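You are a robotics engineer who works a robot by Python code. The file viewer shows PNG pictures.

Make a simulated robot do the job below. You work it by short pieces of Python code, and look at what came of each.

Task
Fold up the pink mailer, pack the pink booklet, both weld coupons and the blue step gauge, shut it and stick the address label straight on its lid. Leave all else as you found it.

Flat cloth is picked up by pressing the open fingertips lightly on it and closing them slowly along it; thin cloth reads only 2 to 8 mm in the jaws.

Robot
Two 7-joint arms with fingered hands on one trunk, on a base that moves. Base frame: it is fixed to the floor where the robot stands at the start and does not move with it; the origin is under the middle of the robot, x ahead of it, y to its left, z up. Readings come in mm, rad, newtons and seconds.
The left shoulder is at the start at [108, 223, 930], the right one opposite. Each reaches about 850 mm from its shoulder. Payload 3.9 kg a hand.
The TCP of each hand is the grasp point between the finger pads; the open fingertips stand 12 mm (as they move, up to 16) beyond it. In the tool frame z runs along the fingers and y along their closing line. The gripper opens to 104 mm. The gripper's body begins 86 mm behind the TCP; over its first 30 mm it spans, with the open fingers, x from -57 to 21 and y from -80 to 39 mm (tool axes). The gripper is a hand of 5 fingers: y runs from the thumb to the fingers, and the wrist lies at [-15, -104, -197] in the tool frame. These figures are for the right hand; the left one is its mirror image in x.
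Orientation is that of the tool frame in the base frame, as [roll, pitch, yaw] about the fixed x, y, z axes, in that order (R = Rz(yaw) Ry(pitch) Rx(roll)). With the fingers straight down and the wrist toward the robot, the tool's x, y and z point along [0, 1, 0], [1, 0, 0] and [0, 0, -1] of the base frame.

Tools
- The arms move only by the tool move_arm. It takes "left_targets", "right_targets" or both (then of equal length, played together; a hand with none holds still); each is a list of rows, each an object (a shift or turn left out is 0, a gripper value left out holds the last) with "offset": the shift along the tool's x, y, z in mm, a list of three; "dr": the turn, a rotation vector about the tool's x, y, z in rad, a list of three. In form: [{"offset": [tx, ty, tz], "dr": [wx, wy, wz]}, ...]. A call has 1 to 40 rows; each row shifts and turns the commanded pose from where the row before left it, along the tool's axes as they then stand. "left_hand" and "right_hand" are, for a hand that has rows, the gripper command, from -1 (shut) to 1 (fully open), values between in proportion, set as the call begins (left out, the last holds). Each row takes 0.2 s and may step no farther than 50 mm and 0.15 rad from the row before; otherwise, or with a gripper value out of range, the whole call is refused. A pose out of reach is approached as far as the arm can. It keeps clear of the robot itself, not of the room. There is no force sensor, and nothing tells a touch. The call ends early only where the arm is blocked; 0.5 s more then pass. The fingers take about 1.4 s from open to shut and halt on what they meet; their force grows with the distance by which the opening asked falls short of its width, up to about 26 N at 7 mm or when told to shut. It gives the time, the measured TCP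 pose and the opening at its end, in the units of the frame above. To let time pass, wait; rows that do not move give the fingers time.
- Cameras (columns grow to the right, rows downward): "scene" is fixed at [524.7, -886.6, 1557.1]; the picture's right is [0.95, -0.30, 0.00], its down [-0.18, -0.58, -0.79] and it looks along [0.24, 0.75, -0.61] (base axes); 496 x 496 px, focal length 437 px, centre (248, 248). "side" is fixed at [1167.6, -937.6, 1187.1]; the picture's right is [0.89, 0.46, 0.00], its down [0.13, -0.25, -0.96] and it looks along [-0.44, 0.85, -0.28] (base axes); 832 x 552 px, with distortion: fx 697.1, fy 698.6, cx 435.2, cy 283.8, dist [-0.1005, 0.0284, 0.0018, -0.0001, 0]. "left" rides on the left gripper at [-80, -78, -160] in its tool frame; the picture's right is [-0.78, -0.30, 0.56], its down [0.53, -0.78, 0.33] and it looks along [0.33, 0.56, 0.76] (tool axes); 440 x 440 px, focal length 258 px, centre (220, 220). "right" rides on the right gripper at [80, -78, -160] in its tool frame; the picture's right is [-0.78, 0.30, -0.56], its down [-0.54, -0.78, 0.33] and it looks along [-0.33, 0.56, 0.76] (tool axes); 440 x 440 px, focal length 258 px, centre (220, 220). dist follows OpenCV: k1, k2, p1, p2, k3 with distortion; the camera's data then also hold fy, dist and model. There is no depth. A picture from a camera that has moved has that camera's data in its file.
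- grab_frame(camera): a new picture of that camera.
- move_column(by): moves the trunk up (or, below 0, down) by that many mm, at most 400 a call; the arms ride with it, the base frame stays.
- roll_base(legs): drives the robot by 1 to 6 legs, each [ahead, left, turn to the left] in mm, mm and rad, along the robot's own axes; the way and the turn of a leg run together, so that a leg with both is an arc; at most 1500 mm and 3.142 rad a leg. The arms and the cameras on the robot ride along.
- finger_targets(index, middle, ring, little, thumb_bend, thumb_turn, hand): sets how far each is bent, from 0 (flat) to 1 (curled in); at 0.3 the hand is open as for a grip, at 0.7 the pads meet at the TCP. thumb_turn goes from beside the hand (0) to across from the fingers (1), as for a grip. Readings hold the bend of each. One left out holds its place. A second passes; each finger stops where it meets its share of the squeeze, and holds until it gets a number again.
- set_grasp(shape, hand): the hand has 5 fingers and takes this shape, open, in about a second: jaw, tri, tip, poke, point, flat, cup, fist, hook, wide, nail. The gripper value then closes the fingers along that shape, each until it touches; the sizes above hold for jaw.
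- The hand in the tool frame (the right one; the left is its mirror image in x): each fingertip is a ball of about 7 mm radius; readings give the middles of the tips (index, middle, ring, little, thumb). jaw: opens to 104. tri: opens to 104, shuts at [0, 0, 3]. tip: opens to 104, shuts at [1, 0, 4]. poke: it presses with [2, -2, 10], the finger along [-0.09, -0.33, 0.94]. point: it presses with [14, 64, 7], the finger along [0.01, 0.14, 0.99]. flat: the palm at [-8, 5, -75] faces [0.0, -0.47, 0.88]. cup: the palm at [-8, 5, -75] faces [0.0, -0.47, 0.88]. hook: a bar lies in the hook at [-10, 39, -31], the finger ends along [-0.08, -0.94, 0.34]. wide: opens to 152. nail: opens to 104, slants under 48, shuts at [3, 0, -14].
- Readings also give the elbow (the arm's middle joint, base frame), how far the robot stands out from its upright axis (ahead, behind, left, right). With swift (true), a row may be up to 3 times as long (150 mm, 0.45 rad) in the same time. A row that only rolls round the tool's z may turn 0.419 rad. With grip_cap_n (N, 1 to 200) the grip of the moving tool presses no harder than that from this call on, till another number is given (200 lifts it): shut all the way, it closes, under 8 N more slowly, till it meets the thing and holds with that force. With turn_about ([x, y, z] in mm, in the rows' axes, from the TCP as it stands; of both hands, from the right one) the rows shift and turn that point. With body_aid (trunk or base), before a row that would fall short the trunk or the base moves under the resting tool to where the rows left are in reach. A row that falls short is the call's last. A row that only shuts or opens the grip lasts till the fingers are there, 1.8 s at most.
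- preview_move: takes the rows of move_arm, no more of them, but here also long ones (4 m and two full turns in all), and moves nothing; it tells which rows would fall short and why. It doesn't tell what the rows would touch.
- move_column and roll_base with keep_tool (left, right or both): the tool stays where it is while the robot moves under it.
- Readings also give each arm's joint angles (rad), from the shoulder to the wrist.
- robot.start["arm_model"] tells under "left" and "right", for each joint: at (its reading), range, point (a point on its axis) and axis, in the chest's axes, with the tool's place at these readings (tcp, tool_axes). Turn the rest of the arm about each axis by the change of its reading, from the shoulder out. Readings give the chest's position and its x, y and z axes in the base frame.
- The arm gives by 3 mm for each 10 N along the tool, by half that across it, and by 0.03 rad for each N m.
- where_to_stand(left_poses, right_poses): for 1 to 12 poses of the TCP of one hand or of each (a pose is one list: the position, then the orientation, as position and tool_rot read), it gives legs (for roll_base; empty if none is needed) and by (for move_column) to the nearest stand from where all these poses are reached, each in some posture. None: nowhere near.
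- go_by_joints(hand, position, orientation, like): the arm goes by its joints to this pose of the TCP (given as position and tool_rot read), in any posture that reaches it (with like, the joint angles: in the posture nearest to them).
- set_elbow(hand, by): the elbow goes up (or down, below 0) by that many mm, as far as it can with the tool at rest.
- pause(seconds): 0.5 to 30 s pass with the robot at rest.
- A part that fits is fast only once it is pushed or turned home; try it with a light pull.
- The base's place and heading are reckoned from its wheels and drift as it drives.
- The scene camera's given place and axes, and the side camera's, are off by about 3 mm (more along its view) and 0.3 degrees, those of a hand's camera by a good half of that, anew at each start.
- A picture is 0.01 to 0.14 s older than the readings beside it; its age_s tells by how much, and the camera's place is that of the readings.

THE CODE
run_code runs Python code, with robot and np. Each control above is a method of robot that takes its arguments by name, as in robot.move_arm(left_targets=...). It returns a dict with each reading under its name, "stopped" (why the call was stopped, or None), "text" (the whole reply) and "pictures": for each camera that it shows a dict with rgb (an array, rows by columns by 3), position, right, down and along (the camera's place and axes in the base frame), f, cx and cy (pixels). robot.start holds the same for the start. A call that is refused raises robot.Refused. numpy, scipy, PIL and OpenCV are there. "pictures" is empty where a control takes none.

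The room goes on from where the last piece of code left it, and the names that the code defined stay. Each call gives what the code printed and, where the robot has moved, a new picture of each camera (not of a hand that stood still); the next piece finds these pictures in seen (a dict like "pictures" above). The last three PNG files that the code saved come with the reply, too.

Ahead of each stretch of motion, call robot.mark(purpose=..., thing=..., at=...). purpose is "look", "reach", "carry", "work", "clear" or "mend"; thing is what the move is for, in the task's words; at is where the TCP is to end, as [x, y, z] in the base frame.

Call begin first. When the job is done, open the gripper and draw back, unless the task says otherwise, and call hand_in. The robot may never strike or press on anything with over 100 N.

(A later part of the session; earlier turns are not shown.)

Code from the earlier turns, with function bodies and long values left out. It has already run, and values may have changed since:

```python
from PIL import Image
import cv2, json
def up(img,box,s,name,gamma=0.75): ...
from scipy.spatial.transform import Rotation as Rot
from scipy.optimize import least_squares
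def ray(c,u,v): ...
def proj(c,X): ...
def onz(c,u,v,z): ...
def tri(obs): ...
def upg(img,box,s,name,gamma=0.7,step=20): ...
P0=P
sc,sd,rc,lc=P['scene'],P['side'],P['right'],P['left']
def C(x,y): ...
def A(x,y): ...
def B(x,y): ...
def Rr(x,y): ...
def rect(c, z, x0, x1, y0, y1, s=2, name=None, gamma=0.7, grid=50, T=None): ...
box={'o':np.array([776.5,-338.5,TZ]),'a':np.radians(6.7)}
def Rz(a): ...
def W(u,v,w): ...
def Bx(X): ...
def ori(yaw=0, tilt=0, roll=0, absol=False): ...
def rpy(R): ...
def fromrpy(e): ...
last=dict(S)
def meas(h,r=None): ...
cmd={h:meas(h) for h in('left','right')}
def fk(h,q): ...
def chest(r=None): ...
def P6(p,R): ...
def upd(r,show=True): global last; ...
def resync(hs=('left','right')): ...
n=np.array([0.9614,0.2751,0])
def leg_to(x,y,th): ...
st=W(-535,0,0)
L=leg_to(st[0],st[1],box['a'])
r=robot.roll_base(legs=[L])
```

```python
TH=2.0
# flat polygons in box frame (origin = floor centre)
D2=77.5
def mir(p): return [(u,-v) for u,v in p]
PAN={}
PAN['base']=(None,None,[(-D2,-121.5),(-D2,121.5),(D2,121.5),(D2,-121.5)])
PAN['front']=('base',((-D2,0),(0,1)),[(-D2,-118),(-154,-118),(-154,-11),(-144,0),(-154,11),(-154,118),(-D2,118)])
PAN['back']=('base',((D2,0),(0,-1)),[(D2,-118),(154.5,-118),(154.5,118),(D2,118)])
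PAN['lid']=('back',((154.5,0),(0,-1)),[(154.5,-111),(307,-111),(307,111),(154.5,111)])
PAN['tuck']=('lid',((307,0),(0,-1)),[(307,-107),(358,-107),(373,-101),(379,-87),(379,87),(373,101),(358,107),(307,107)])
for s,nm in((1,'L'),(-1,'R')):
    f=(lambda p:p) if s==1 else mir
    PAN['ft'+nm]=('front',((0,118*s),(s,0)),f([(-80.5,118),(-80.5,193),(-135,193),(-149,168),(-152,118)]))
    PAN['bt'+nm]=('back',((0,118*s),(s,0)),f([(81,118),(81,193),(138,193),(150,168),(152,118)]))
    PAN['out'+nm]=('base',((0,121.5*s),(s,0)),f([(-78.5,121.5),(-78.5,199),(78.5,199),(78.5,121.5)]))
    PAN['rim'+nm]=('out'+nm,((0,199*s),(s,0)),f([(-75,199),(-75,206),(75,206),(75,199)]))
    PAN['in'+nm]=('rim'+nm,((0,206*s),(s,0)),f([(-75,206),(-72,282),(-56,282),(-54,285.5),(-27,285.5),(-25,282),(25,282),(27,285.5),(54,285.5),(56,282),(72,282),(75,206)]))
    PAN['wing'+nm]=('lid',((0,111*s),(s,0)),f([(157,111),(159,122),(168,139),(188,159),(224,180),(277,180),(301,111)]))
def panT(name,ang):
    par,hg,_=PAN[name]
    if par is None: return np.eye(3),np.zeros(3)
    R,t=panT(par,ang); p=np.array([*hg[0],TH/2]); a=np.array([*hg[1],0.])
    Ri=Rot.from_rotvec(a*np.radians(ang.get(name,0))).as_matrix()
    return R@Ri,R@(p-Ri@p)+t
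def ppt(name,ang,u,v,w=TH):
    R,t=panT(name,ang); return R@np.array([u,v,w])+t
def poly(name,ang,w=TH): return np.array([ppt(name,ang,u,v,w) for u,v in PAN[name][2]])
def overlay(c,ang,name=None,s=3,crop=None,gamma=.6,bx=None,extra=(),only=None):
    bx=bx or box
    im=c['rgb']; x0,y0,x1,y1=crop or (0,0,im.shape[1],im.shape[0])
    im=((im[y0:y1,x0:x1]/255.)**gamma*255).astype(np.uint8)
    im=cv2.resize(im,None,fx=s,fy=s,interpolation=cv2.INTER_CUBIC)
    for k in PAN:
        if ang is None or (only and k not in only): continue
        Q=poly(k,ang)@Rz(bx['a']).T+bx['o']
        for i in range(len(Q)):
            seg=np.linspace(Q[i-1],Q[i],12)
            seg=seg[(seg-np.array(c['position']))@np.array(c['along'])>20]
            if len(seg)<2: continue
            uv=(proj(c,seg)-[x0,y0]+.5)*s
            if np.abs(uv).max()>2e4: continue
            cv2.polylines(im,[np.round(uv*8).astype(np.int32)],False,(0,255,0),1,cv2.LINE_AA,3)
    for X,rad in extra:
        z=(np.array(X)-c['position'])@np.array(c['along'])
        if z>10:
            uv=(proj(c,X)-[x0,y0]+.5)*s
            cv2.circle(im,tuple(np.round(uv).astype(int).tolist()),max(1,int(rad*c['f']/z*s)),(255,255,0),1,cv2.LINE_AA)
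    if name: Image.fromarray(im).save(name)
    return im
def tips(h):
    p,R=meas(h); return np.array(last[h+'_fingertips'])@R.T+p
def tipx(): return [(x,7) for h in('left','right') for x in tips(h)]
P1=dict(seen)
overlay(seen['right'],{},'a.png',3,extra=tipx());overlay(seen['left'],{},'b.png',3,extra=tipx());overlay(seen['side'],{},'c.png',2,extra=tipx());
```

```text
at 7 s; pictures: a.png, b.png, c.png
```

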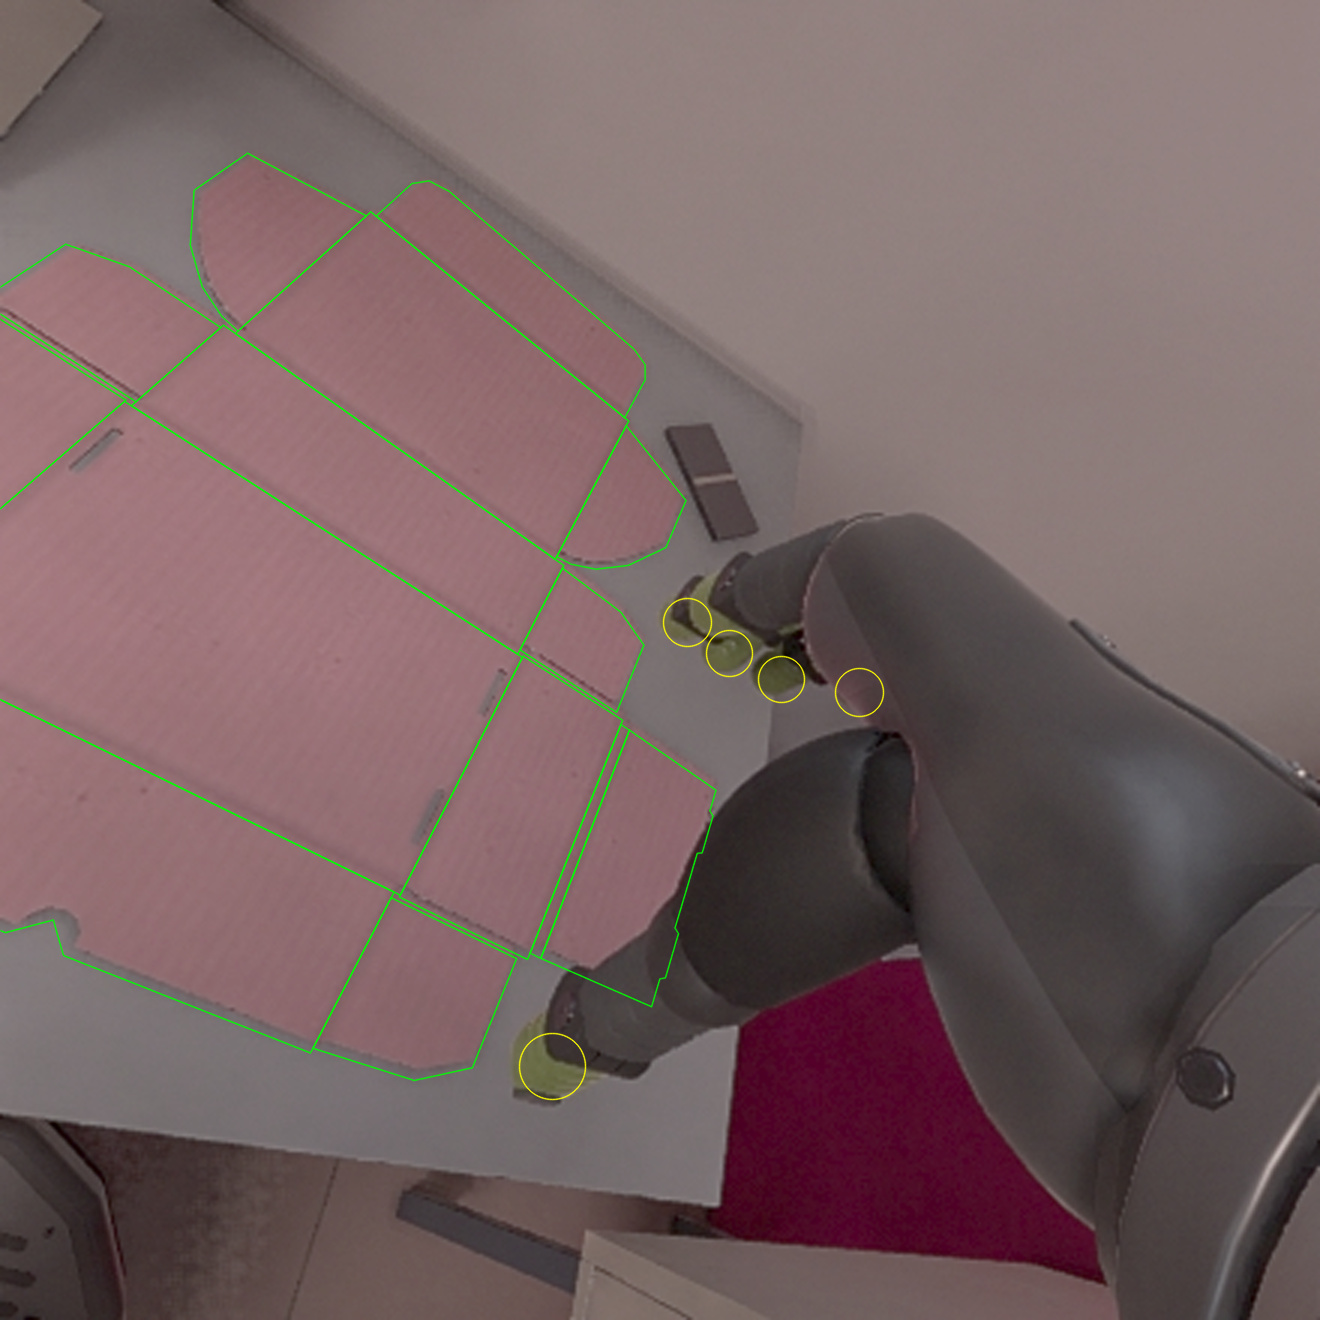

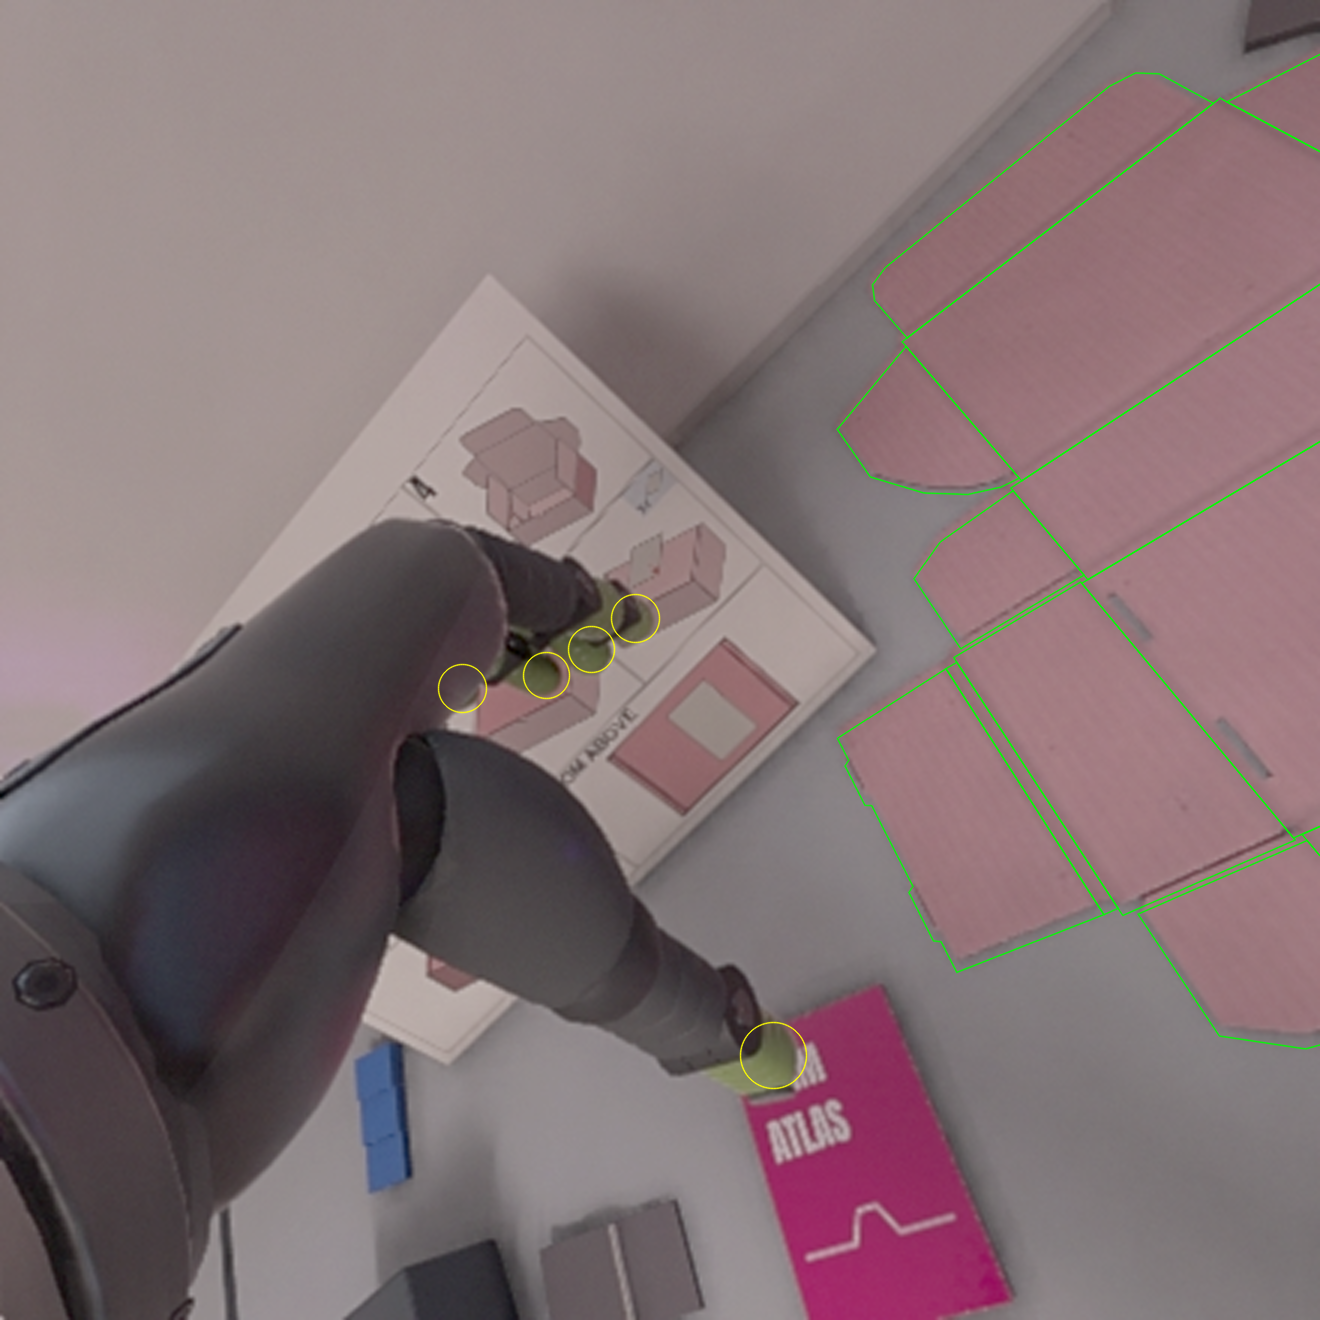

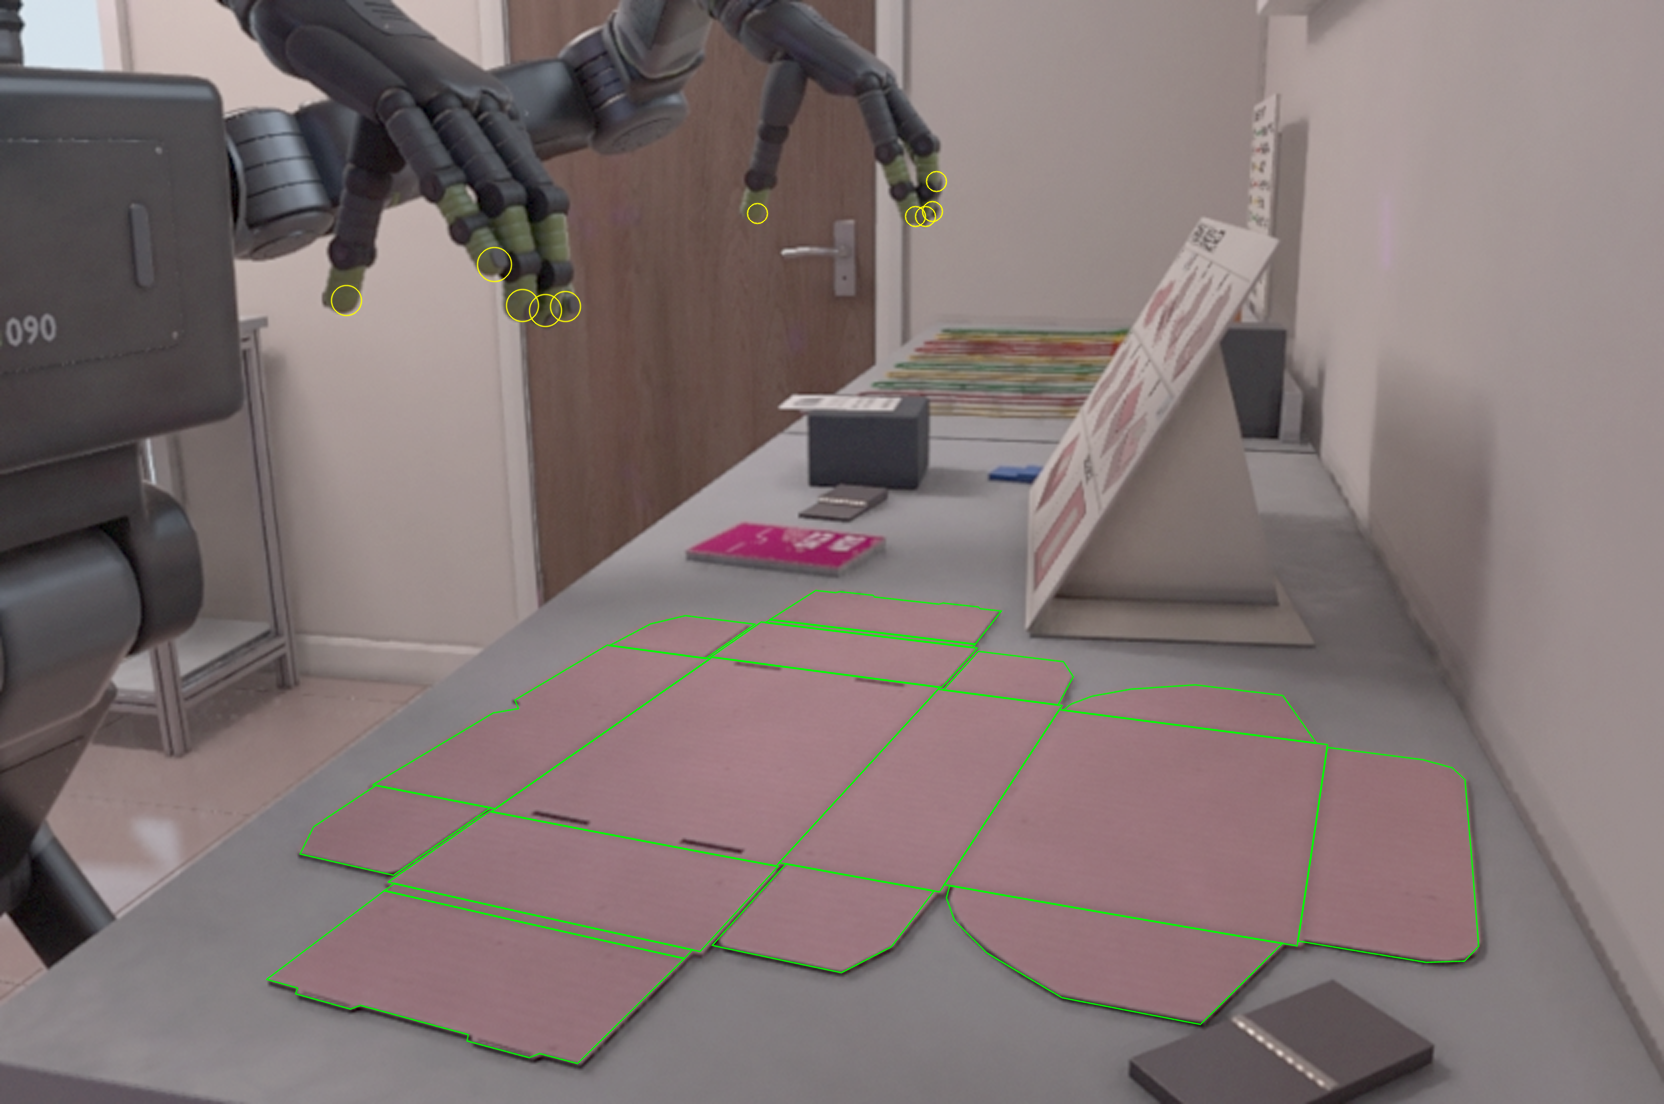

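```python
from scipy.ndimage import map_coordinates, gaussian_filter
def pinkness(im):
    f=im.astype(float); return (f[...,0]-f[...,1])
def corr(c,d,local=True):
    c=dict(c); M=np.array([c['right'],c['down'],c['along']]).T
    c['position']=np.array(c['position'])+M@d[:3]
    M2=M@Rot.from_rotvec(d[3:6]).as_matrix()
    c['right'],c['down'],c['along']=M2.T
    return c
def xf(c,R,t):
    c=dict(c); c['position']=R@np.array(c['position'])+t
    for k in('right','down','along'): c[k]=R@np.array(c[k])
    return c
gn=['fr','tabv','inv','inu0','inu1','wingv','tuckv','tucku','w1','w2']
g0=np.array([-154,193,282,75,72,180,107,379,277,301.])
def segs(g):
    fr,tabv,inv,i0,i1,wv,tv,tu,w1,w2=g
    L=[((fr,110),(fr,18)),((-88,tabv),(-130,tabv)),((88,tabv),(132,tabv)),((-20,inv),(20,inv)),((-69,inv),(-60,inv)),((60,inv),(69,inv)),
       ((-i0,212),(-i1,277)),((i0,212),(i1,277)),((229,wv),(272,wv)),((313,tv),(352,tv)),((tu,0),(tu,80)),((w1+(w2-w1)*.1,wv-(wv-111)*.1),(w1+(w2-w1)*.9,wv-(wv-111)*.9))]
    out=[]
    for a,b in L:
        for s in(1,-1):
            n_=max(2,int(np.hypot(a[0]-b[0],a[1]-b[1])/7)) if False else 6
            for t in np.linspace(0,1,n_):
                p=np.array([a[0]+(b[0]-a[0])*t,s*(a[1]+(b[1]-a[1])*t),0]); d=np.array([b[0]-a[0],s*(b[1]-a[1]),0.]); out.append((p,d/np.linalg.norm(d)))
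    return np.array([o[0] for o in out]),np.array([o[1] for o in out])
views=[('scene',P0['scene'],0),('side',P0['side'],0),('right',P0['right'],0),('left',P0['left'],0),('right',P1['right'],1),('left',P1['left'],1)]
ci={'scene':0,'side':6,'right':12,'left':18}
def unpack(x):
    cams=[]
    for nm,c,od in views:
        c=corr(c,x[ci[nm]:ci[nm]+6])
        if od:
            R=Rz(x[26]); p=np.array([245.3,-396.1,0]); c=xf(c,R,p-R@p+[x[24],x[25],0])
        cams.append(c)
    return cams,np.array([776.5,-338.5,882.5])+x[27:30],np.radians(6.7)+x[30],g0+x[31:41]
def findedges(x,rng):
    cams,o,a,g=unpack(x); Pp,Dd=segs(g); obs=[]
    for vi,c in enumerate(cams):
        pk=gaussian_filter(pinkness(c['rgb']),.5); H,Wd=pk.shape; lum=gaussian_filter(c['rgb'].astype(float).mean(2),.5)
        X=Pp@Rz(a).T+o; uv=proj(c,X); uv2=proj(c,X+Dd@Rz(a).T)
        for i in range(len(X)):
            if (X[i]-c['position'])@c['along']<50 or not(8<uv[i,0]<Wd-8 and 8<uv[i,1]<H-8): continue
            t=uv2[i]-uv[i]; t/=np.linalg.norm(t); nn=np.array([-t[1],t[0]])
            ss=np.arange(-rng,rng+.01,.25); pr=0;lu=0
            for k in(-1,0,1):
                q=uv[i]+ss[:,None]*nn+k*t; pr=pr+map_coordinates(pk,[q[:,1],q[:,0]],order=1)/3; lu=lu+map_coordinates(lum,[q[:,1],q[:,0]],order=1)/3
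            lo,hi=sorted([pr[:3].mean(),pr[-3:].mean()])
            if hi-lo<14 or min(lu[:3].mean(),lu[-3:].mean())<55: continue
            m=(lo+hi)/2; j=np.where(np.diff(np.sign(pr-m))!=0)[0]
            if len(j)!=1: continue
            j=j[0]; s_=ss[j]+.25*(m-pr[j])/(pr[j+1]-pr[j])
            obs.append((vi,i,uv[i]+s_*nn,nn))
    return obs
sig=np.array(([3,3,5]+[.005]*3)*2+([1.7,1.7,2.5]+[.003]*3)*2+[10,10,.02]+[20,20,20,.1]+[3]*10)
def res(x,obs):
    cams,o,a,g=unpack(x); Pp,_=segs(g); X=Pp@Rz(a).T+o; UV=[proj(c,X) for c in cams]
    r=[(UV[vi][i]-q)@nn/0.6 for vi,i,q,nn in obs]
    return np.concatenate([r,x/sig])
x=np.zeros(41)
for rng in(7,5,4):
    obs=findedges(x,rng); sol=least_squares(res,x,args=(obs,),loss='soft_l1',x_scale=sig); x=sol.x
    print(len(obs),[sum(o[0]==k for o in obs) for k in range(6)],np.sqrt(np.mean(sol.fun[:len(obs)]**2))*.6)
cov=np.linalg.inv(sol.jac.T@sol.jac); sdv=np.sqrt(np.diag(cov))
for k,i in ci.items(): print(k,x[i:i+3].round(1),np.degrees(x[i+3:i+6]).round(2))
print('odo',x[24:27].round(4),sdv[24:27].round(4)); print('box',unpack(x)[1].round(1),np.degrees(unpack(x)[2]),sdv[27:31].round(3)); print(dict(zip(gn,unpack(x)[3].round(1))))
xcal=x.copy()
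```

```text
536 [143, 136, 83, 24, 70, 80] 0.2223886954543618
543 [144, 135, 83, 23, 77, 81] 0.13955082308941902
538 [144, 128, 82, 23, 80, 81] 0.12780808451750608
scene [-0.1 -0.9 -1. ] [-0.04  0.2  -0.24]
side [ 3.8  0.7 -0.1] [-0.12  0.02  0.07]
right [ 0.2  0.3 -0. ] [-0.02  0.04  0.06]
left [ 0.2  0.5 -0.5] [0.08 0.06 0.04]
odo [-5.398e-01  5.339e-01 -4.000e-04] [0.9104 1.4157 0.0017]
box [ 781.4 -339.1  881.4] 6.796934376021329 [1.614 1.536 1.654 0.002]
{'fr': np.float64(-155.1), 'tabv': np.float64(191.5), 'inv': np.float64(280.7), 'inu0': np.float64(74.8), 'inu1': np.float64(72.3), 'wingv': np.float64(178.1), 'tuckv': np.float64(105.6), 'tucku': np.float64(378.9), 'w1': np.float64(276.8), 'w2': np.float64(301.0)}
at 7 s; pictures: none, as the robot has not moved
```

```python
TZ=879.5
box={'o':np.array([781.9,-339.4,TZ]),'a':np.radians(6.82)}
odo={'R':Rz(-xcal[26]),'t':None}
_p=np.array([245.3,-396.1,0]); _R=Rz(xcal[26]); _t=_p-_R@_p+[xcal[24],xcal[25],0]
odo={'R':_R.T,'t':-_R.T@_t}   # true -> odometry frame
def cam(nm,pic=None):
    c=corr(pic if pic is not None else seen[nm],xcal[ci[nm]:ci[nm]+6])
    return xf(c,odo['R'],odo['t']) if nm in('scene','side') else c
def grab(nm):
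    r=robot.grab_frame(camera=nm); return cam(nm,r['pictures'][nm])
# refined outline
for s,nm in((1,'L'),(-1,'R')):
    f=(lambda p:p) if s==1 else mir
    PAN['ft'+nm]=('front',((0,117*s),(s,0)),f([(-80.5,117),(-80.5,191.5),(-136,191.5),(-150,167),(-153,117)]))
    PAN['bt'+nm]=('back',((0,117*s),(s,0)),f([(80.5,117),(80.5,191.5),(136,191.5),(150,167),(153,117)]))
    PAN['out'+nm]=('base',((0,120.5*s),(s,0)),f([(-78.5,120.5),(-78.5,198),(78.5,198),(78.5,120.5)]))
    PAN['rim'+nm]=('out'+nm,((0,198*s),(s,0)),f([(-75,198),(-75,205),(75,205),(75,198)]))
    PAN['in'+nm]=('rim'+nm,((0,205*s),(s,0)),f([(-75,205),(-72,281),(-56,281),(-54,284.5),(-27,284.5),(-25,281),(25,281),(27,284.5),(54,284.5),(56,281),(72,281),(75,205)]))
    PAN['wing'+nm]=('lid',((0,110*s),(s,0)),f([(157,110),(159,121),(168,138),(188,158),(224,178),(277,178),(301,110)]))
PAN['base']=(None,None,[(-D2,-120.5),(-D2,120.5),(D2,120.5),(D2,-120.5)])
PAN['front']=('base',((-D2,0),(0,1)),[(-D2,-117),(-155,-117),(-155,-11),(-145,0),(-155,11),(-155,117),(-D2,117)])
PAN['back']=('base',((D2,0),(0,-1)),[(D2,-117),(154.5,-117),(154.5,117),(D2,117)])
PAN['lid']=('back',((154.5,0),(0,-1)),[(154.5,-110),(307,-110),(307,110),(154.5,110)])
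PAN['tuck']=('lid',((307,0),(0,-1)),[(307,-105.6),(358,-105.6),(373,-100),(379,-86),(379,86),(373,100),(358,105.6),(307,105.6)])
from scipy.spatial.transform import Slerp
def lerp(A_,B_,t):
    return A_[0]+(B_[0]-A_[0])*t, A_[1]@Rot.from_rotvec(Rot.from_matrix(A_[1].T@B_[1]).as_rotvec()*t).as_matrix()
def plan(left=None,right=None,step=45,ast=.14):
    wp={h:w for h,w in(('left',left),('right',right)) if w}
    n=max(len(w) for w in wp.values()); steps=step if isinstance(step,(list,tuple)) else [step]*n
    out={h:[] for h in wp}; cur={h:cmd[h] for h in wp}
    for i in range(n):
        tg={h:(w[i] if i<len(w) and w[i] is not None else cur[h]) for h,w in wp.items()}
        k=max(1,max(int(np.ceil(max(np.linalg.norm(tg[h][0]-cur[h][0])/steps[i],Rot.from_matrix(cur[h][1].T@tg[h][1]).magnitude()/ast)-1e-6)) for h in wp))
        for h in wp:
            out[h]+=[lerp(cur[h],tg[h],(j+1)/k) for j in range(k)]; cur[h]=tg[h]
    return out
def torows(start,poses):
    rows=[];p,R=start
    for q,Q in poses:
        rows.append({'offset':[float(a) for a in R.T@(q-p)],'dr':[float(a) for a in Rot.from_matrix(R.T@Q).as_rotvec()]}); p,R=q,Q
    return rows
def prev(left=None,right=None,**k):
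    pl=plan(left,right,**k)
    if len(next(iter(pl.values())))>40:
        n=len(next(iter(pl.values()))); idx=np.unique(np.round(np.linspace(0,n-1,40)).astype(int)); pl={h:[w[i] for i in idx] for h,w in pl.items()}
    r=robot.preview_move(**{h+'_targets':torows(cmd[h],w) for h,w in pl.items()})
    print(len(next(iter(pl.values()))),'rows:',r['text']); return r
def go(left=None,right=None,lh=None,rh=None,step=45,ast=.14,show=True,**kw):
    pl=plan(left,right,step,ast); n=len(next(iter(pl.values())))
    for i in range(0,n,40):
        a={h+'_targets':torows(cmd[h],w[i:i+40]) for h,w in pl.items()}
        if lh is not None and i==0: a['left_hand']=float(lh)
        if rh is not None and i==0: a['right_hand']=float(rh)
        r=robot.move_arm(**a,**kw)
        for h,w in pl.items(): cmd[h]=w[i:i+40][-1]
        upd(r,show and (i+40>=n or r['stopped'] is not None))
        if r['stopped'] is not None:
            print('STOPPED',r['stopped']); raise RuntimeError('stopped: '+str(r['stopped']))
    return r
def G(mm): return 2*mm/104-1
def at(u,v,w,R,off=(0,0,0)): return (W(u,v,w)-R@np.array(off,float),R)
def mark(p,t,pose): robot.mark(purpose=p,thing=t,at=[round(float(a),1) for a in pose[0]])
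Lhov=at(10,70,45,ori(-80)); Rhov=at(-165,-60,50,ori(0,25))
prev([at(-10,150,150,ori(-50)),Lhov],[at(-140,-80,140,ori(0,15)),Rhov])
```

```text
11 rows: every row is in reach
left fingertips at the last pose, as now bent (base frame): [[794.0, -327.0, 922.0], [810.0, -323.0, 922.0], [827.0, -319.0, 926.0], [840.0, -312.0, 945.0], [765.0, -213.0, 923.0]]
right fingertips at the last pose, as now bent (base frame): [[679.0, -407.0, 952.0], [682.0, -423.0, 951.0], [682.0, -440.0, 955.0], [674.0, -457.0, 971.0], [574.0, -425.0, 903.0]]
at 7 s; pictures: scene, side
```

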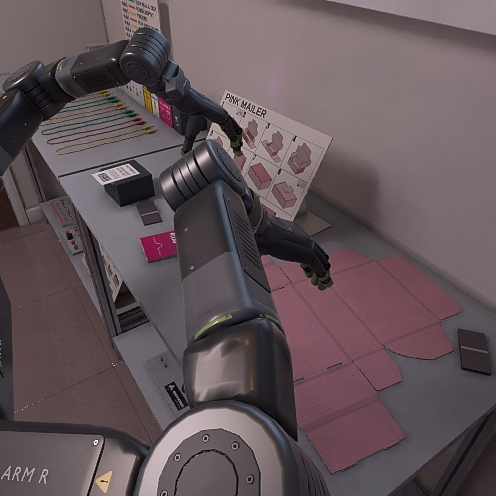

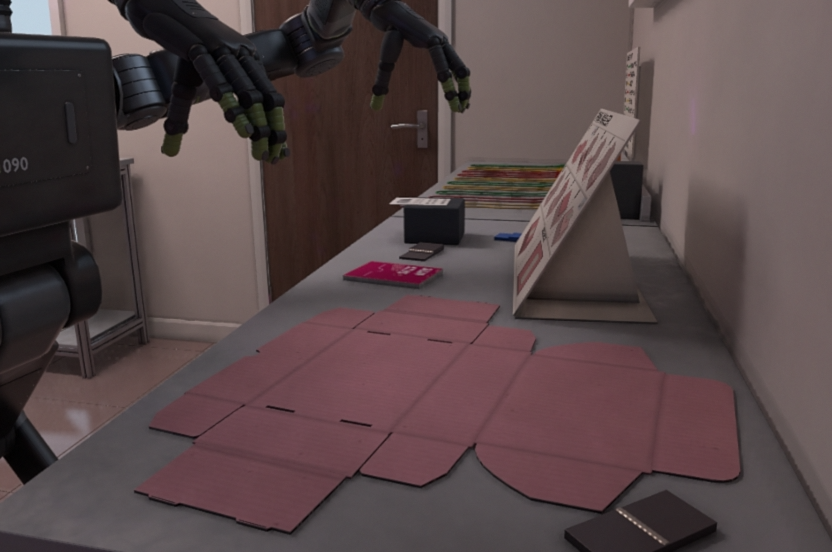

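```python
mark('reach','pink mailer',Rhov)
upd(robot.set_grasp(shape='nail',hand='right'),False); print(last['right_fingertips'])
go([at(-10,150,150,ori(-50)),Lhov],[at(-140,-80,140,ori(0,15)),Rhov],lh=G(60),rh=G(40))
print(last['right_fingertips'],last['right_bend']); print(last['left_fingertips'])
def look(nm,ang=None,name='a.png',s=3,crop=None,c=None,tp=True,**k):
    c=c or grab(nm); overlay(c,ang,name,s,crop,extra=tipx() if tp else (),**k); return c
look('side',None,'a.png',5,(100,200,400,440),tp=False); look('right',{},'b.png',3); look('left',{},'c.png',3);
```

```text
[[-0.4, 58.3, 3.1], [-9.3, -2.7, -43.3], [-25.0, -7.6, -49.5], [-35.9, -10.9, -56.1], [-0.1, -59.4, 2.1]]
t 11.8 stopped: None
left box [ 8.5 69.5 45. ] err(box) [-1.5 -0.5  0. ] rot 0.1 w 59.6 q [ 1.43  0.5  -1.46  1.26  1.85 -1.05 -0.76] elb [ 5.120e+02 -1.000e+00  1.135e+03]
right box [-164.6  -59.    50. ] err(box) [0.4 1.  0. ] rot 0.3 w 40.6 q [ 1.66  0.36 -2.14  2.43 -2.86  1.83 -0.94] elb [ 610. -681. 1188.]
[[2.2, 26.5, -13.4], [-8.8, -3.1, -46.4], [-24.6, -7.6, -55.0], [-37.1, -9.3, -61.9], [1.2, -27.9, -15.5]] [0.65, 0.93, 0.95, 0.96, 0.43, 1.0]
[[-6.0, 36.6, 4.0], [10.7, 36.5, 4.5], [26.6, 37.8, -0.2], [42.8, 40.5, -11.6], [-0.1, -38.0, 2.4]]
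at 12 s; pictures: scene, right, left, side, a.png, b.png, c.png
```

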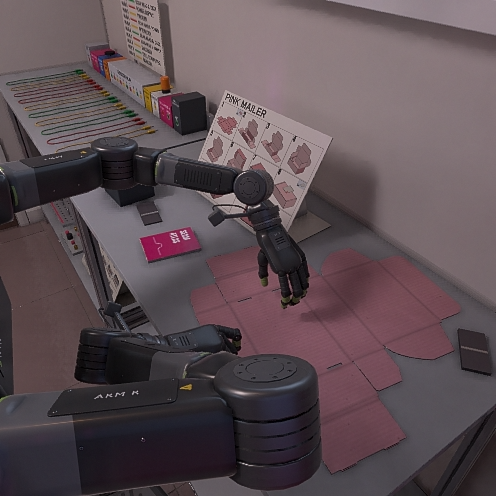

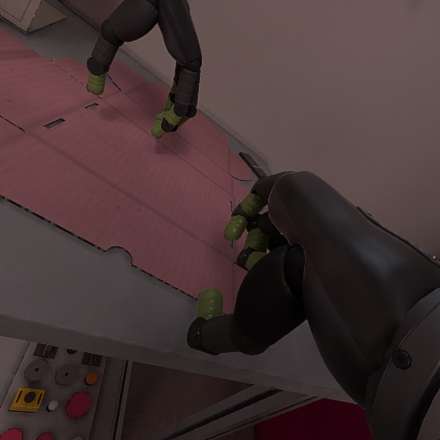

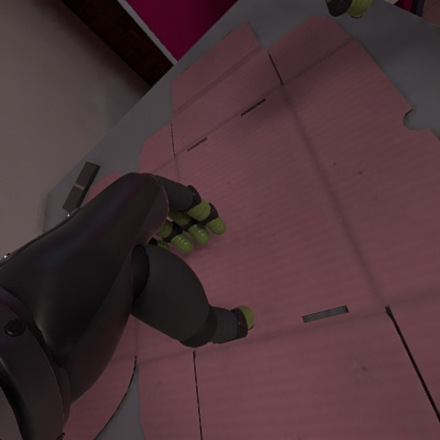

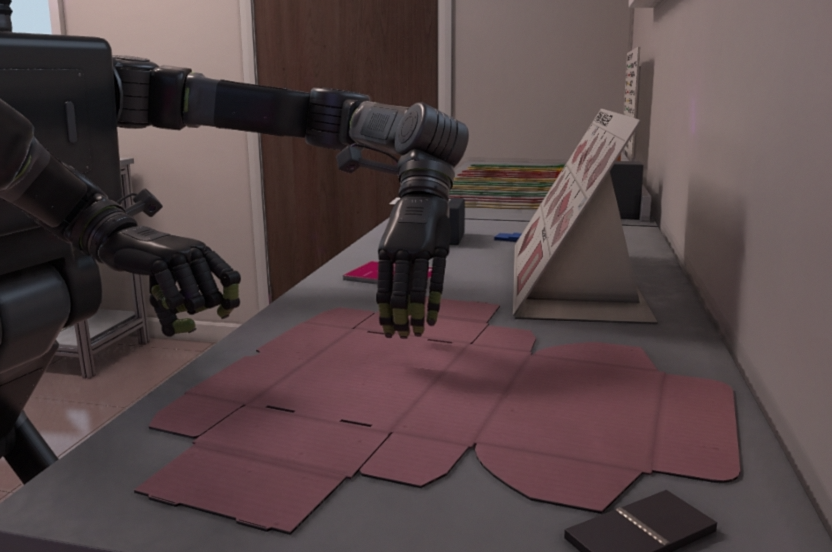

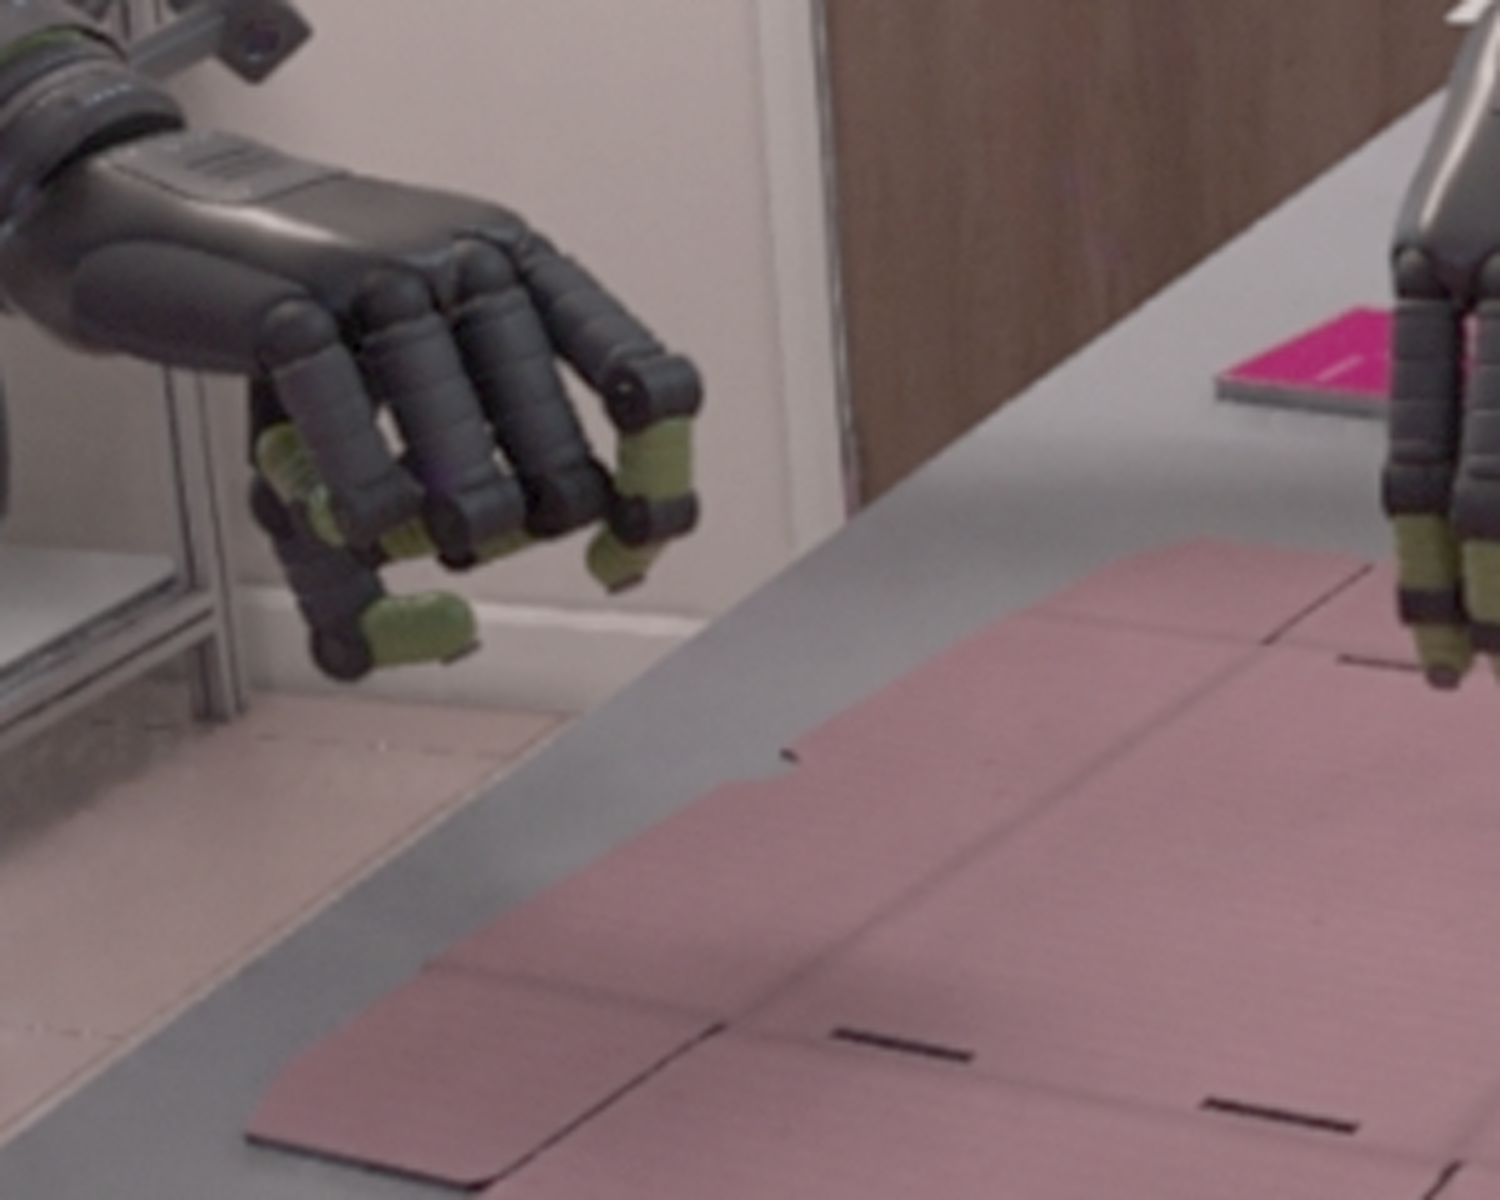

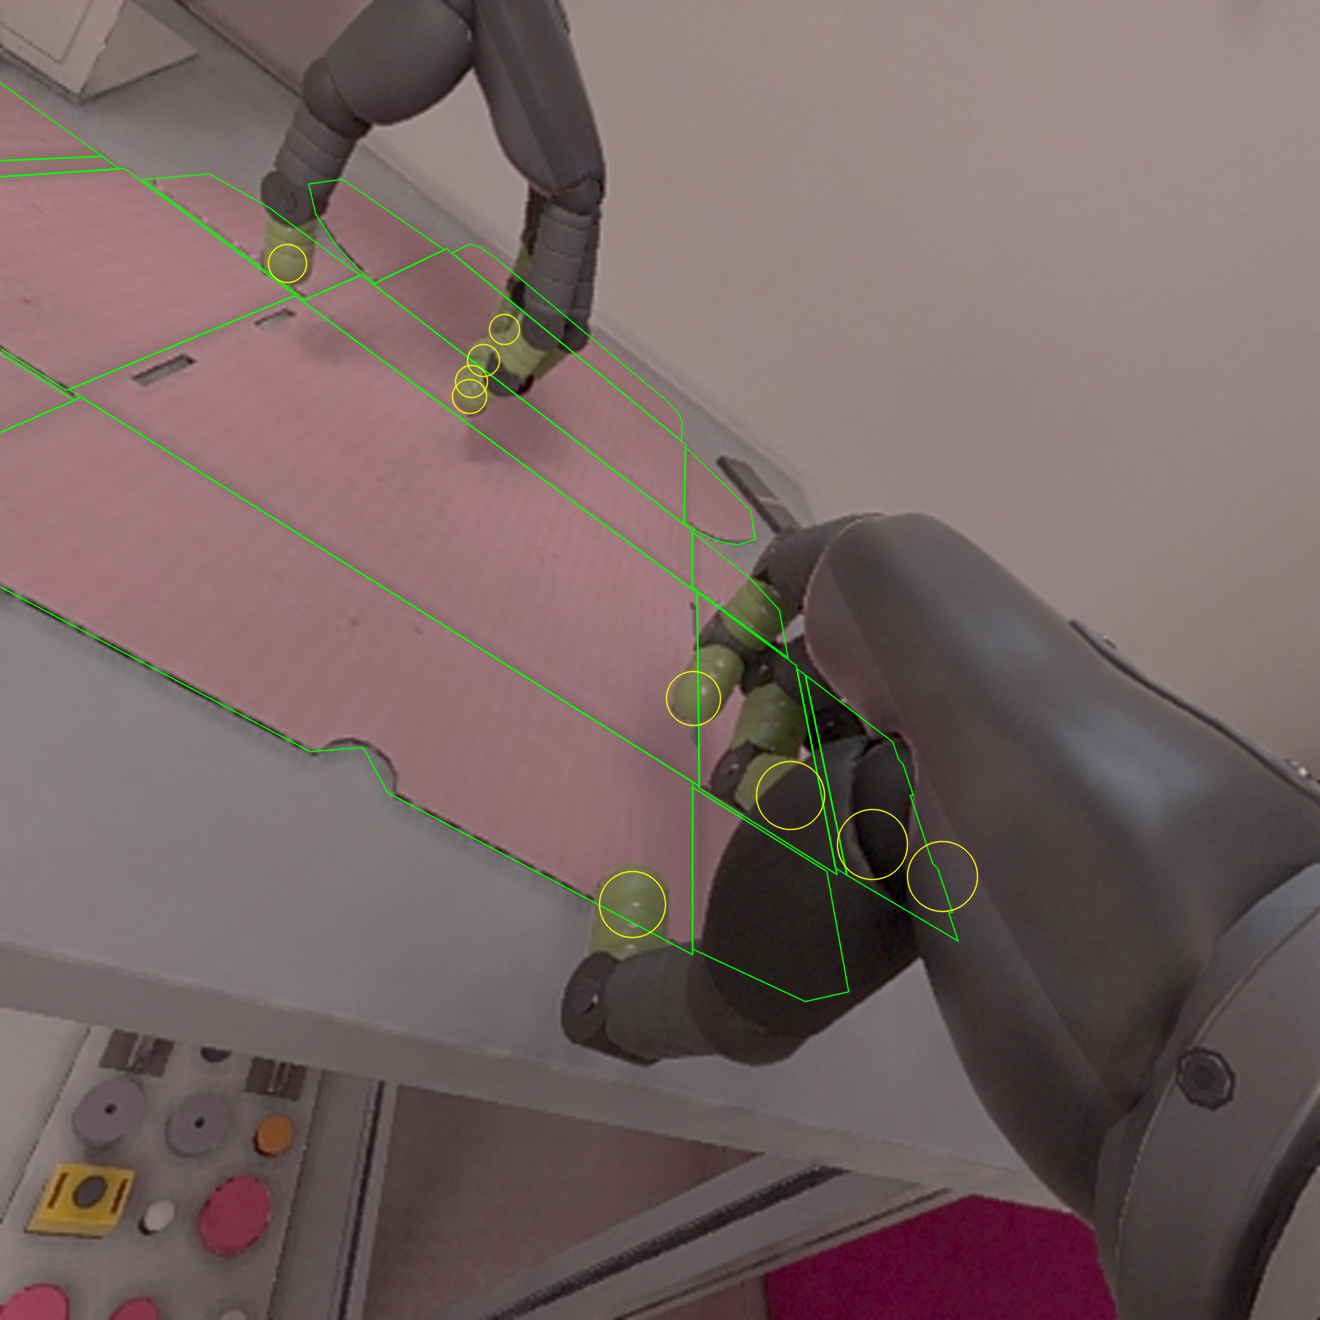

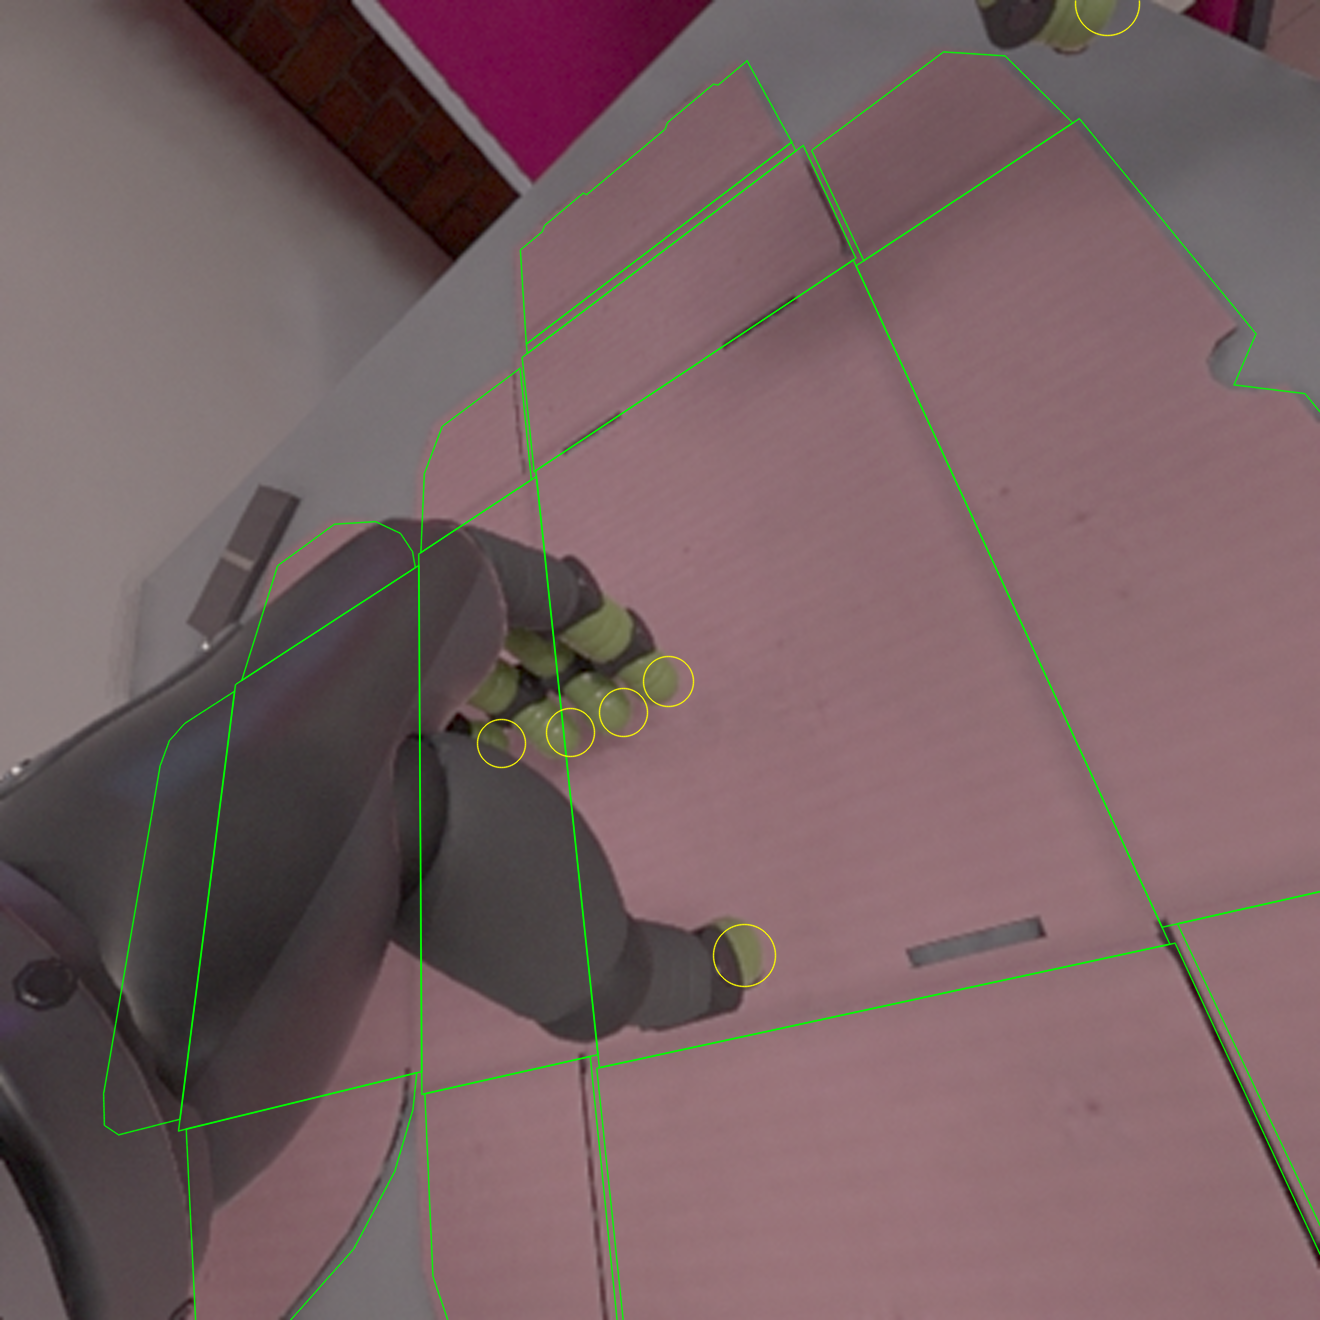

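```python
def toolplane(c,h,x0,yr,zr,s=8,name=None,gamma=.55,grid=10,frames=None):
    p,R=meas(h); ys=np.arange(yr[0],yr[1],1/s); zs=np.arange(zr[0],zr[1],1/s)
    Z,Y=np.meshgrid(zs,ys,indexing='ij'); X=np.stack([np.full_like(Y,x0),Y,Z],-1)@R.T+p
    uv=proj(c,X).astype(np.float32); im=cv2.remap(c['rgb'].astype(np.float32),uv[...,0],uv[...,1],cv2.INTER_CUBIC)
    im=(np.clip(im/255.,0,1)**gamma*255).astype(np.uint8).copy()
    for z in np.arange(np.ceil(zr[0]/grid)*grid,zr[1],grid):
        cv2.putText(im,str(int(z)),(2,int((z-zr[0])*s)),0,.4,(255,255,0),1)
        for y in np.arange(np.ceil(yr[0]/grid)*grid,yr[1],grid): cv2.drawMarker(im,(int((y-yr[0])*s),int((z-zr[0])*s)),(0,255,255),cv2.MARKER_CROSS,7,1)
    for y in np.arange(np.ceil(yr[0]/grid)*grid,yr[1],grid): cv2.putText(im,str(int(y)),(int((y-yr[0])*s)-10,12),0,.4,(255,255,0),1)
    for t in last[h+'_fingertips']:
        if abs(t[0]-x0)<8: cv2.circle(im,(int((t[1]-yr[0])*s),int((t[2]-zr[0])*s)),int(7*s),(255,255,0),1,cv2.LINE_AA)
    if name: Image.fromarray(im).save(name)
    return im
def grabavg(nm,n=6):
    cs=[grab(nm) for _ in range(n)]; c=dict(cs[0]); c['rgb']=np.mean([k['rgb'] for k in cs],0).round().astype(np.uint8); return c
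cs_=grabavg('side',4); toolplane(cs_,'right',1.5,(-90,70),(-120,20),8,'a.png')
P2={k:robot.grab_frame(camera=k)['pictures'][k] for k in('left','right')}
views+= [('right',P2['right'],1),('left',P2['left'],1)]
x=xcal.copy()
for rng in(6,4):
    obs=findedges(x,rng); sol=least_squares(res,x,args=(obs,),loss='soft_l1',x_scale=sig); x=sol.x
    print(len(obs),[sum(o[0]==k for o in obs) for k in range(len(views))],np.sqrt(np.mean(sol.fun[:len(obs)]**2))*.6)
for k,i in ci.items(): print(k,x[i:i+3].round(1),np.degrees(x[i+3:i+6]).round(2))
print('odo',x[24:27].round(4)); print('box',unpack(x)[1].round(1),np.degrees(unpack(x)[2])); print(dict(zip(gn,unpack(x)[3].round(1))))
print(robot.pause(seconds=.5)['time_s'] if False else '')
```

```text
632 [144, 135, 83, 22, 73, 81, 43, 51] 0.18373505909560073
630 [144, 127, 82, 22, 80, 81, 43, 51] 0.1509643397963612
scene [-1.5 -0.9  2.1] [-0.04  0.17 -0.24]
side [ 1.1 -1.   5.1] [-0.11  0.    0.06]
right [1.5 0.4 0.4] [-0.14  0.06  0.02]
left [ 3.7 -0.2 -0.9] [0.19 0.02 0.06]
odo [-2.3709e+00  2.3217e+00  3.0000e-04]
box [ 778.9 -339.3  883.6] 6.810857925713503
{'fr': np.float64(-154.3), 'tabv': np.float64(190.4), 'inv': np.float64(279.0), 'inu0': np.float64(74.3), 'inu1': np.float64(71.6), 'wingv': np.float64(177.1), 'tuckv': np.float64(104.9), 'tucku': np.float64(376.5), 'w1': np.float64(274.9), 'w2': np.float64(298.8)}
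at 12 s; pictures: a.png
```

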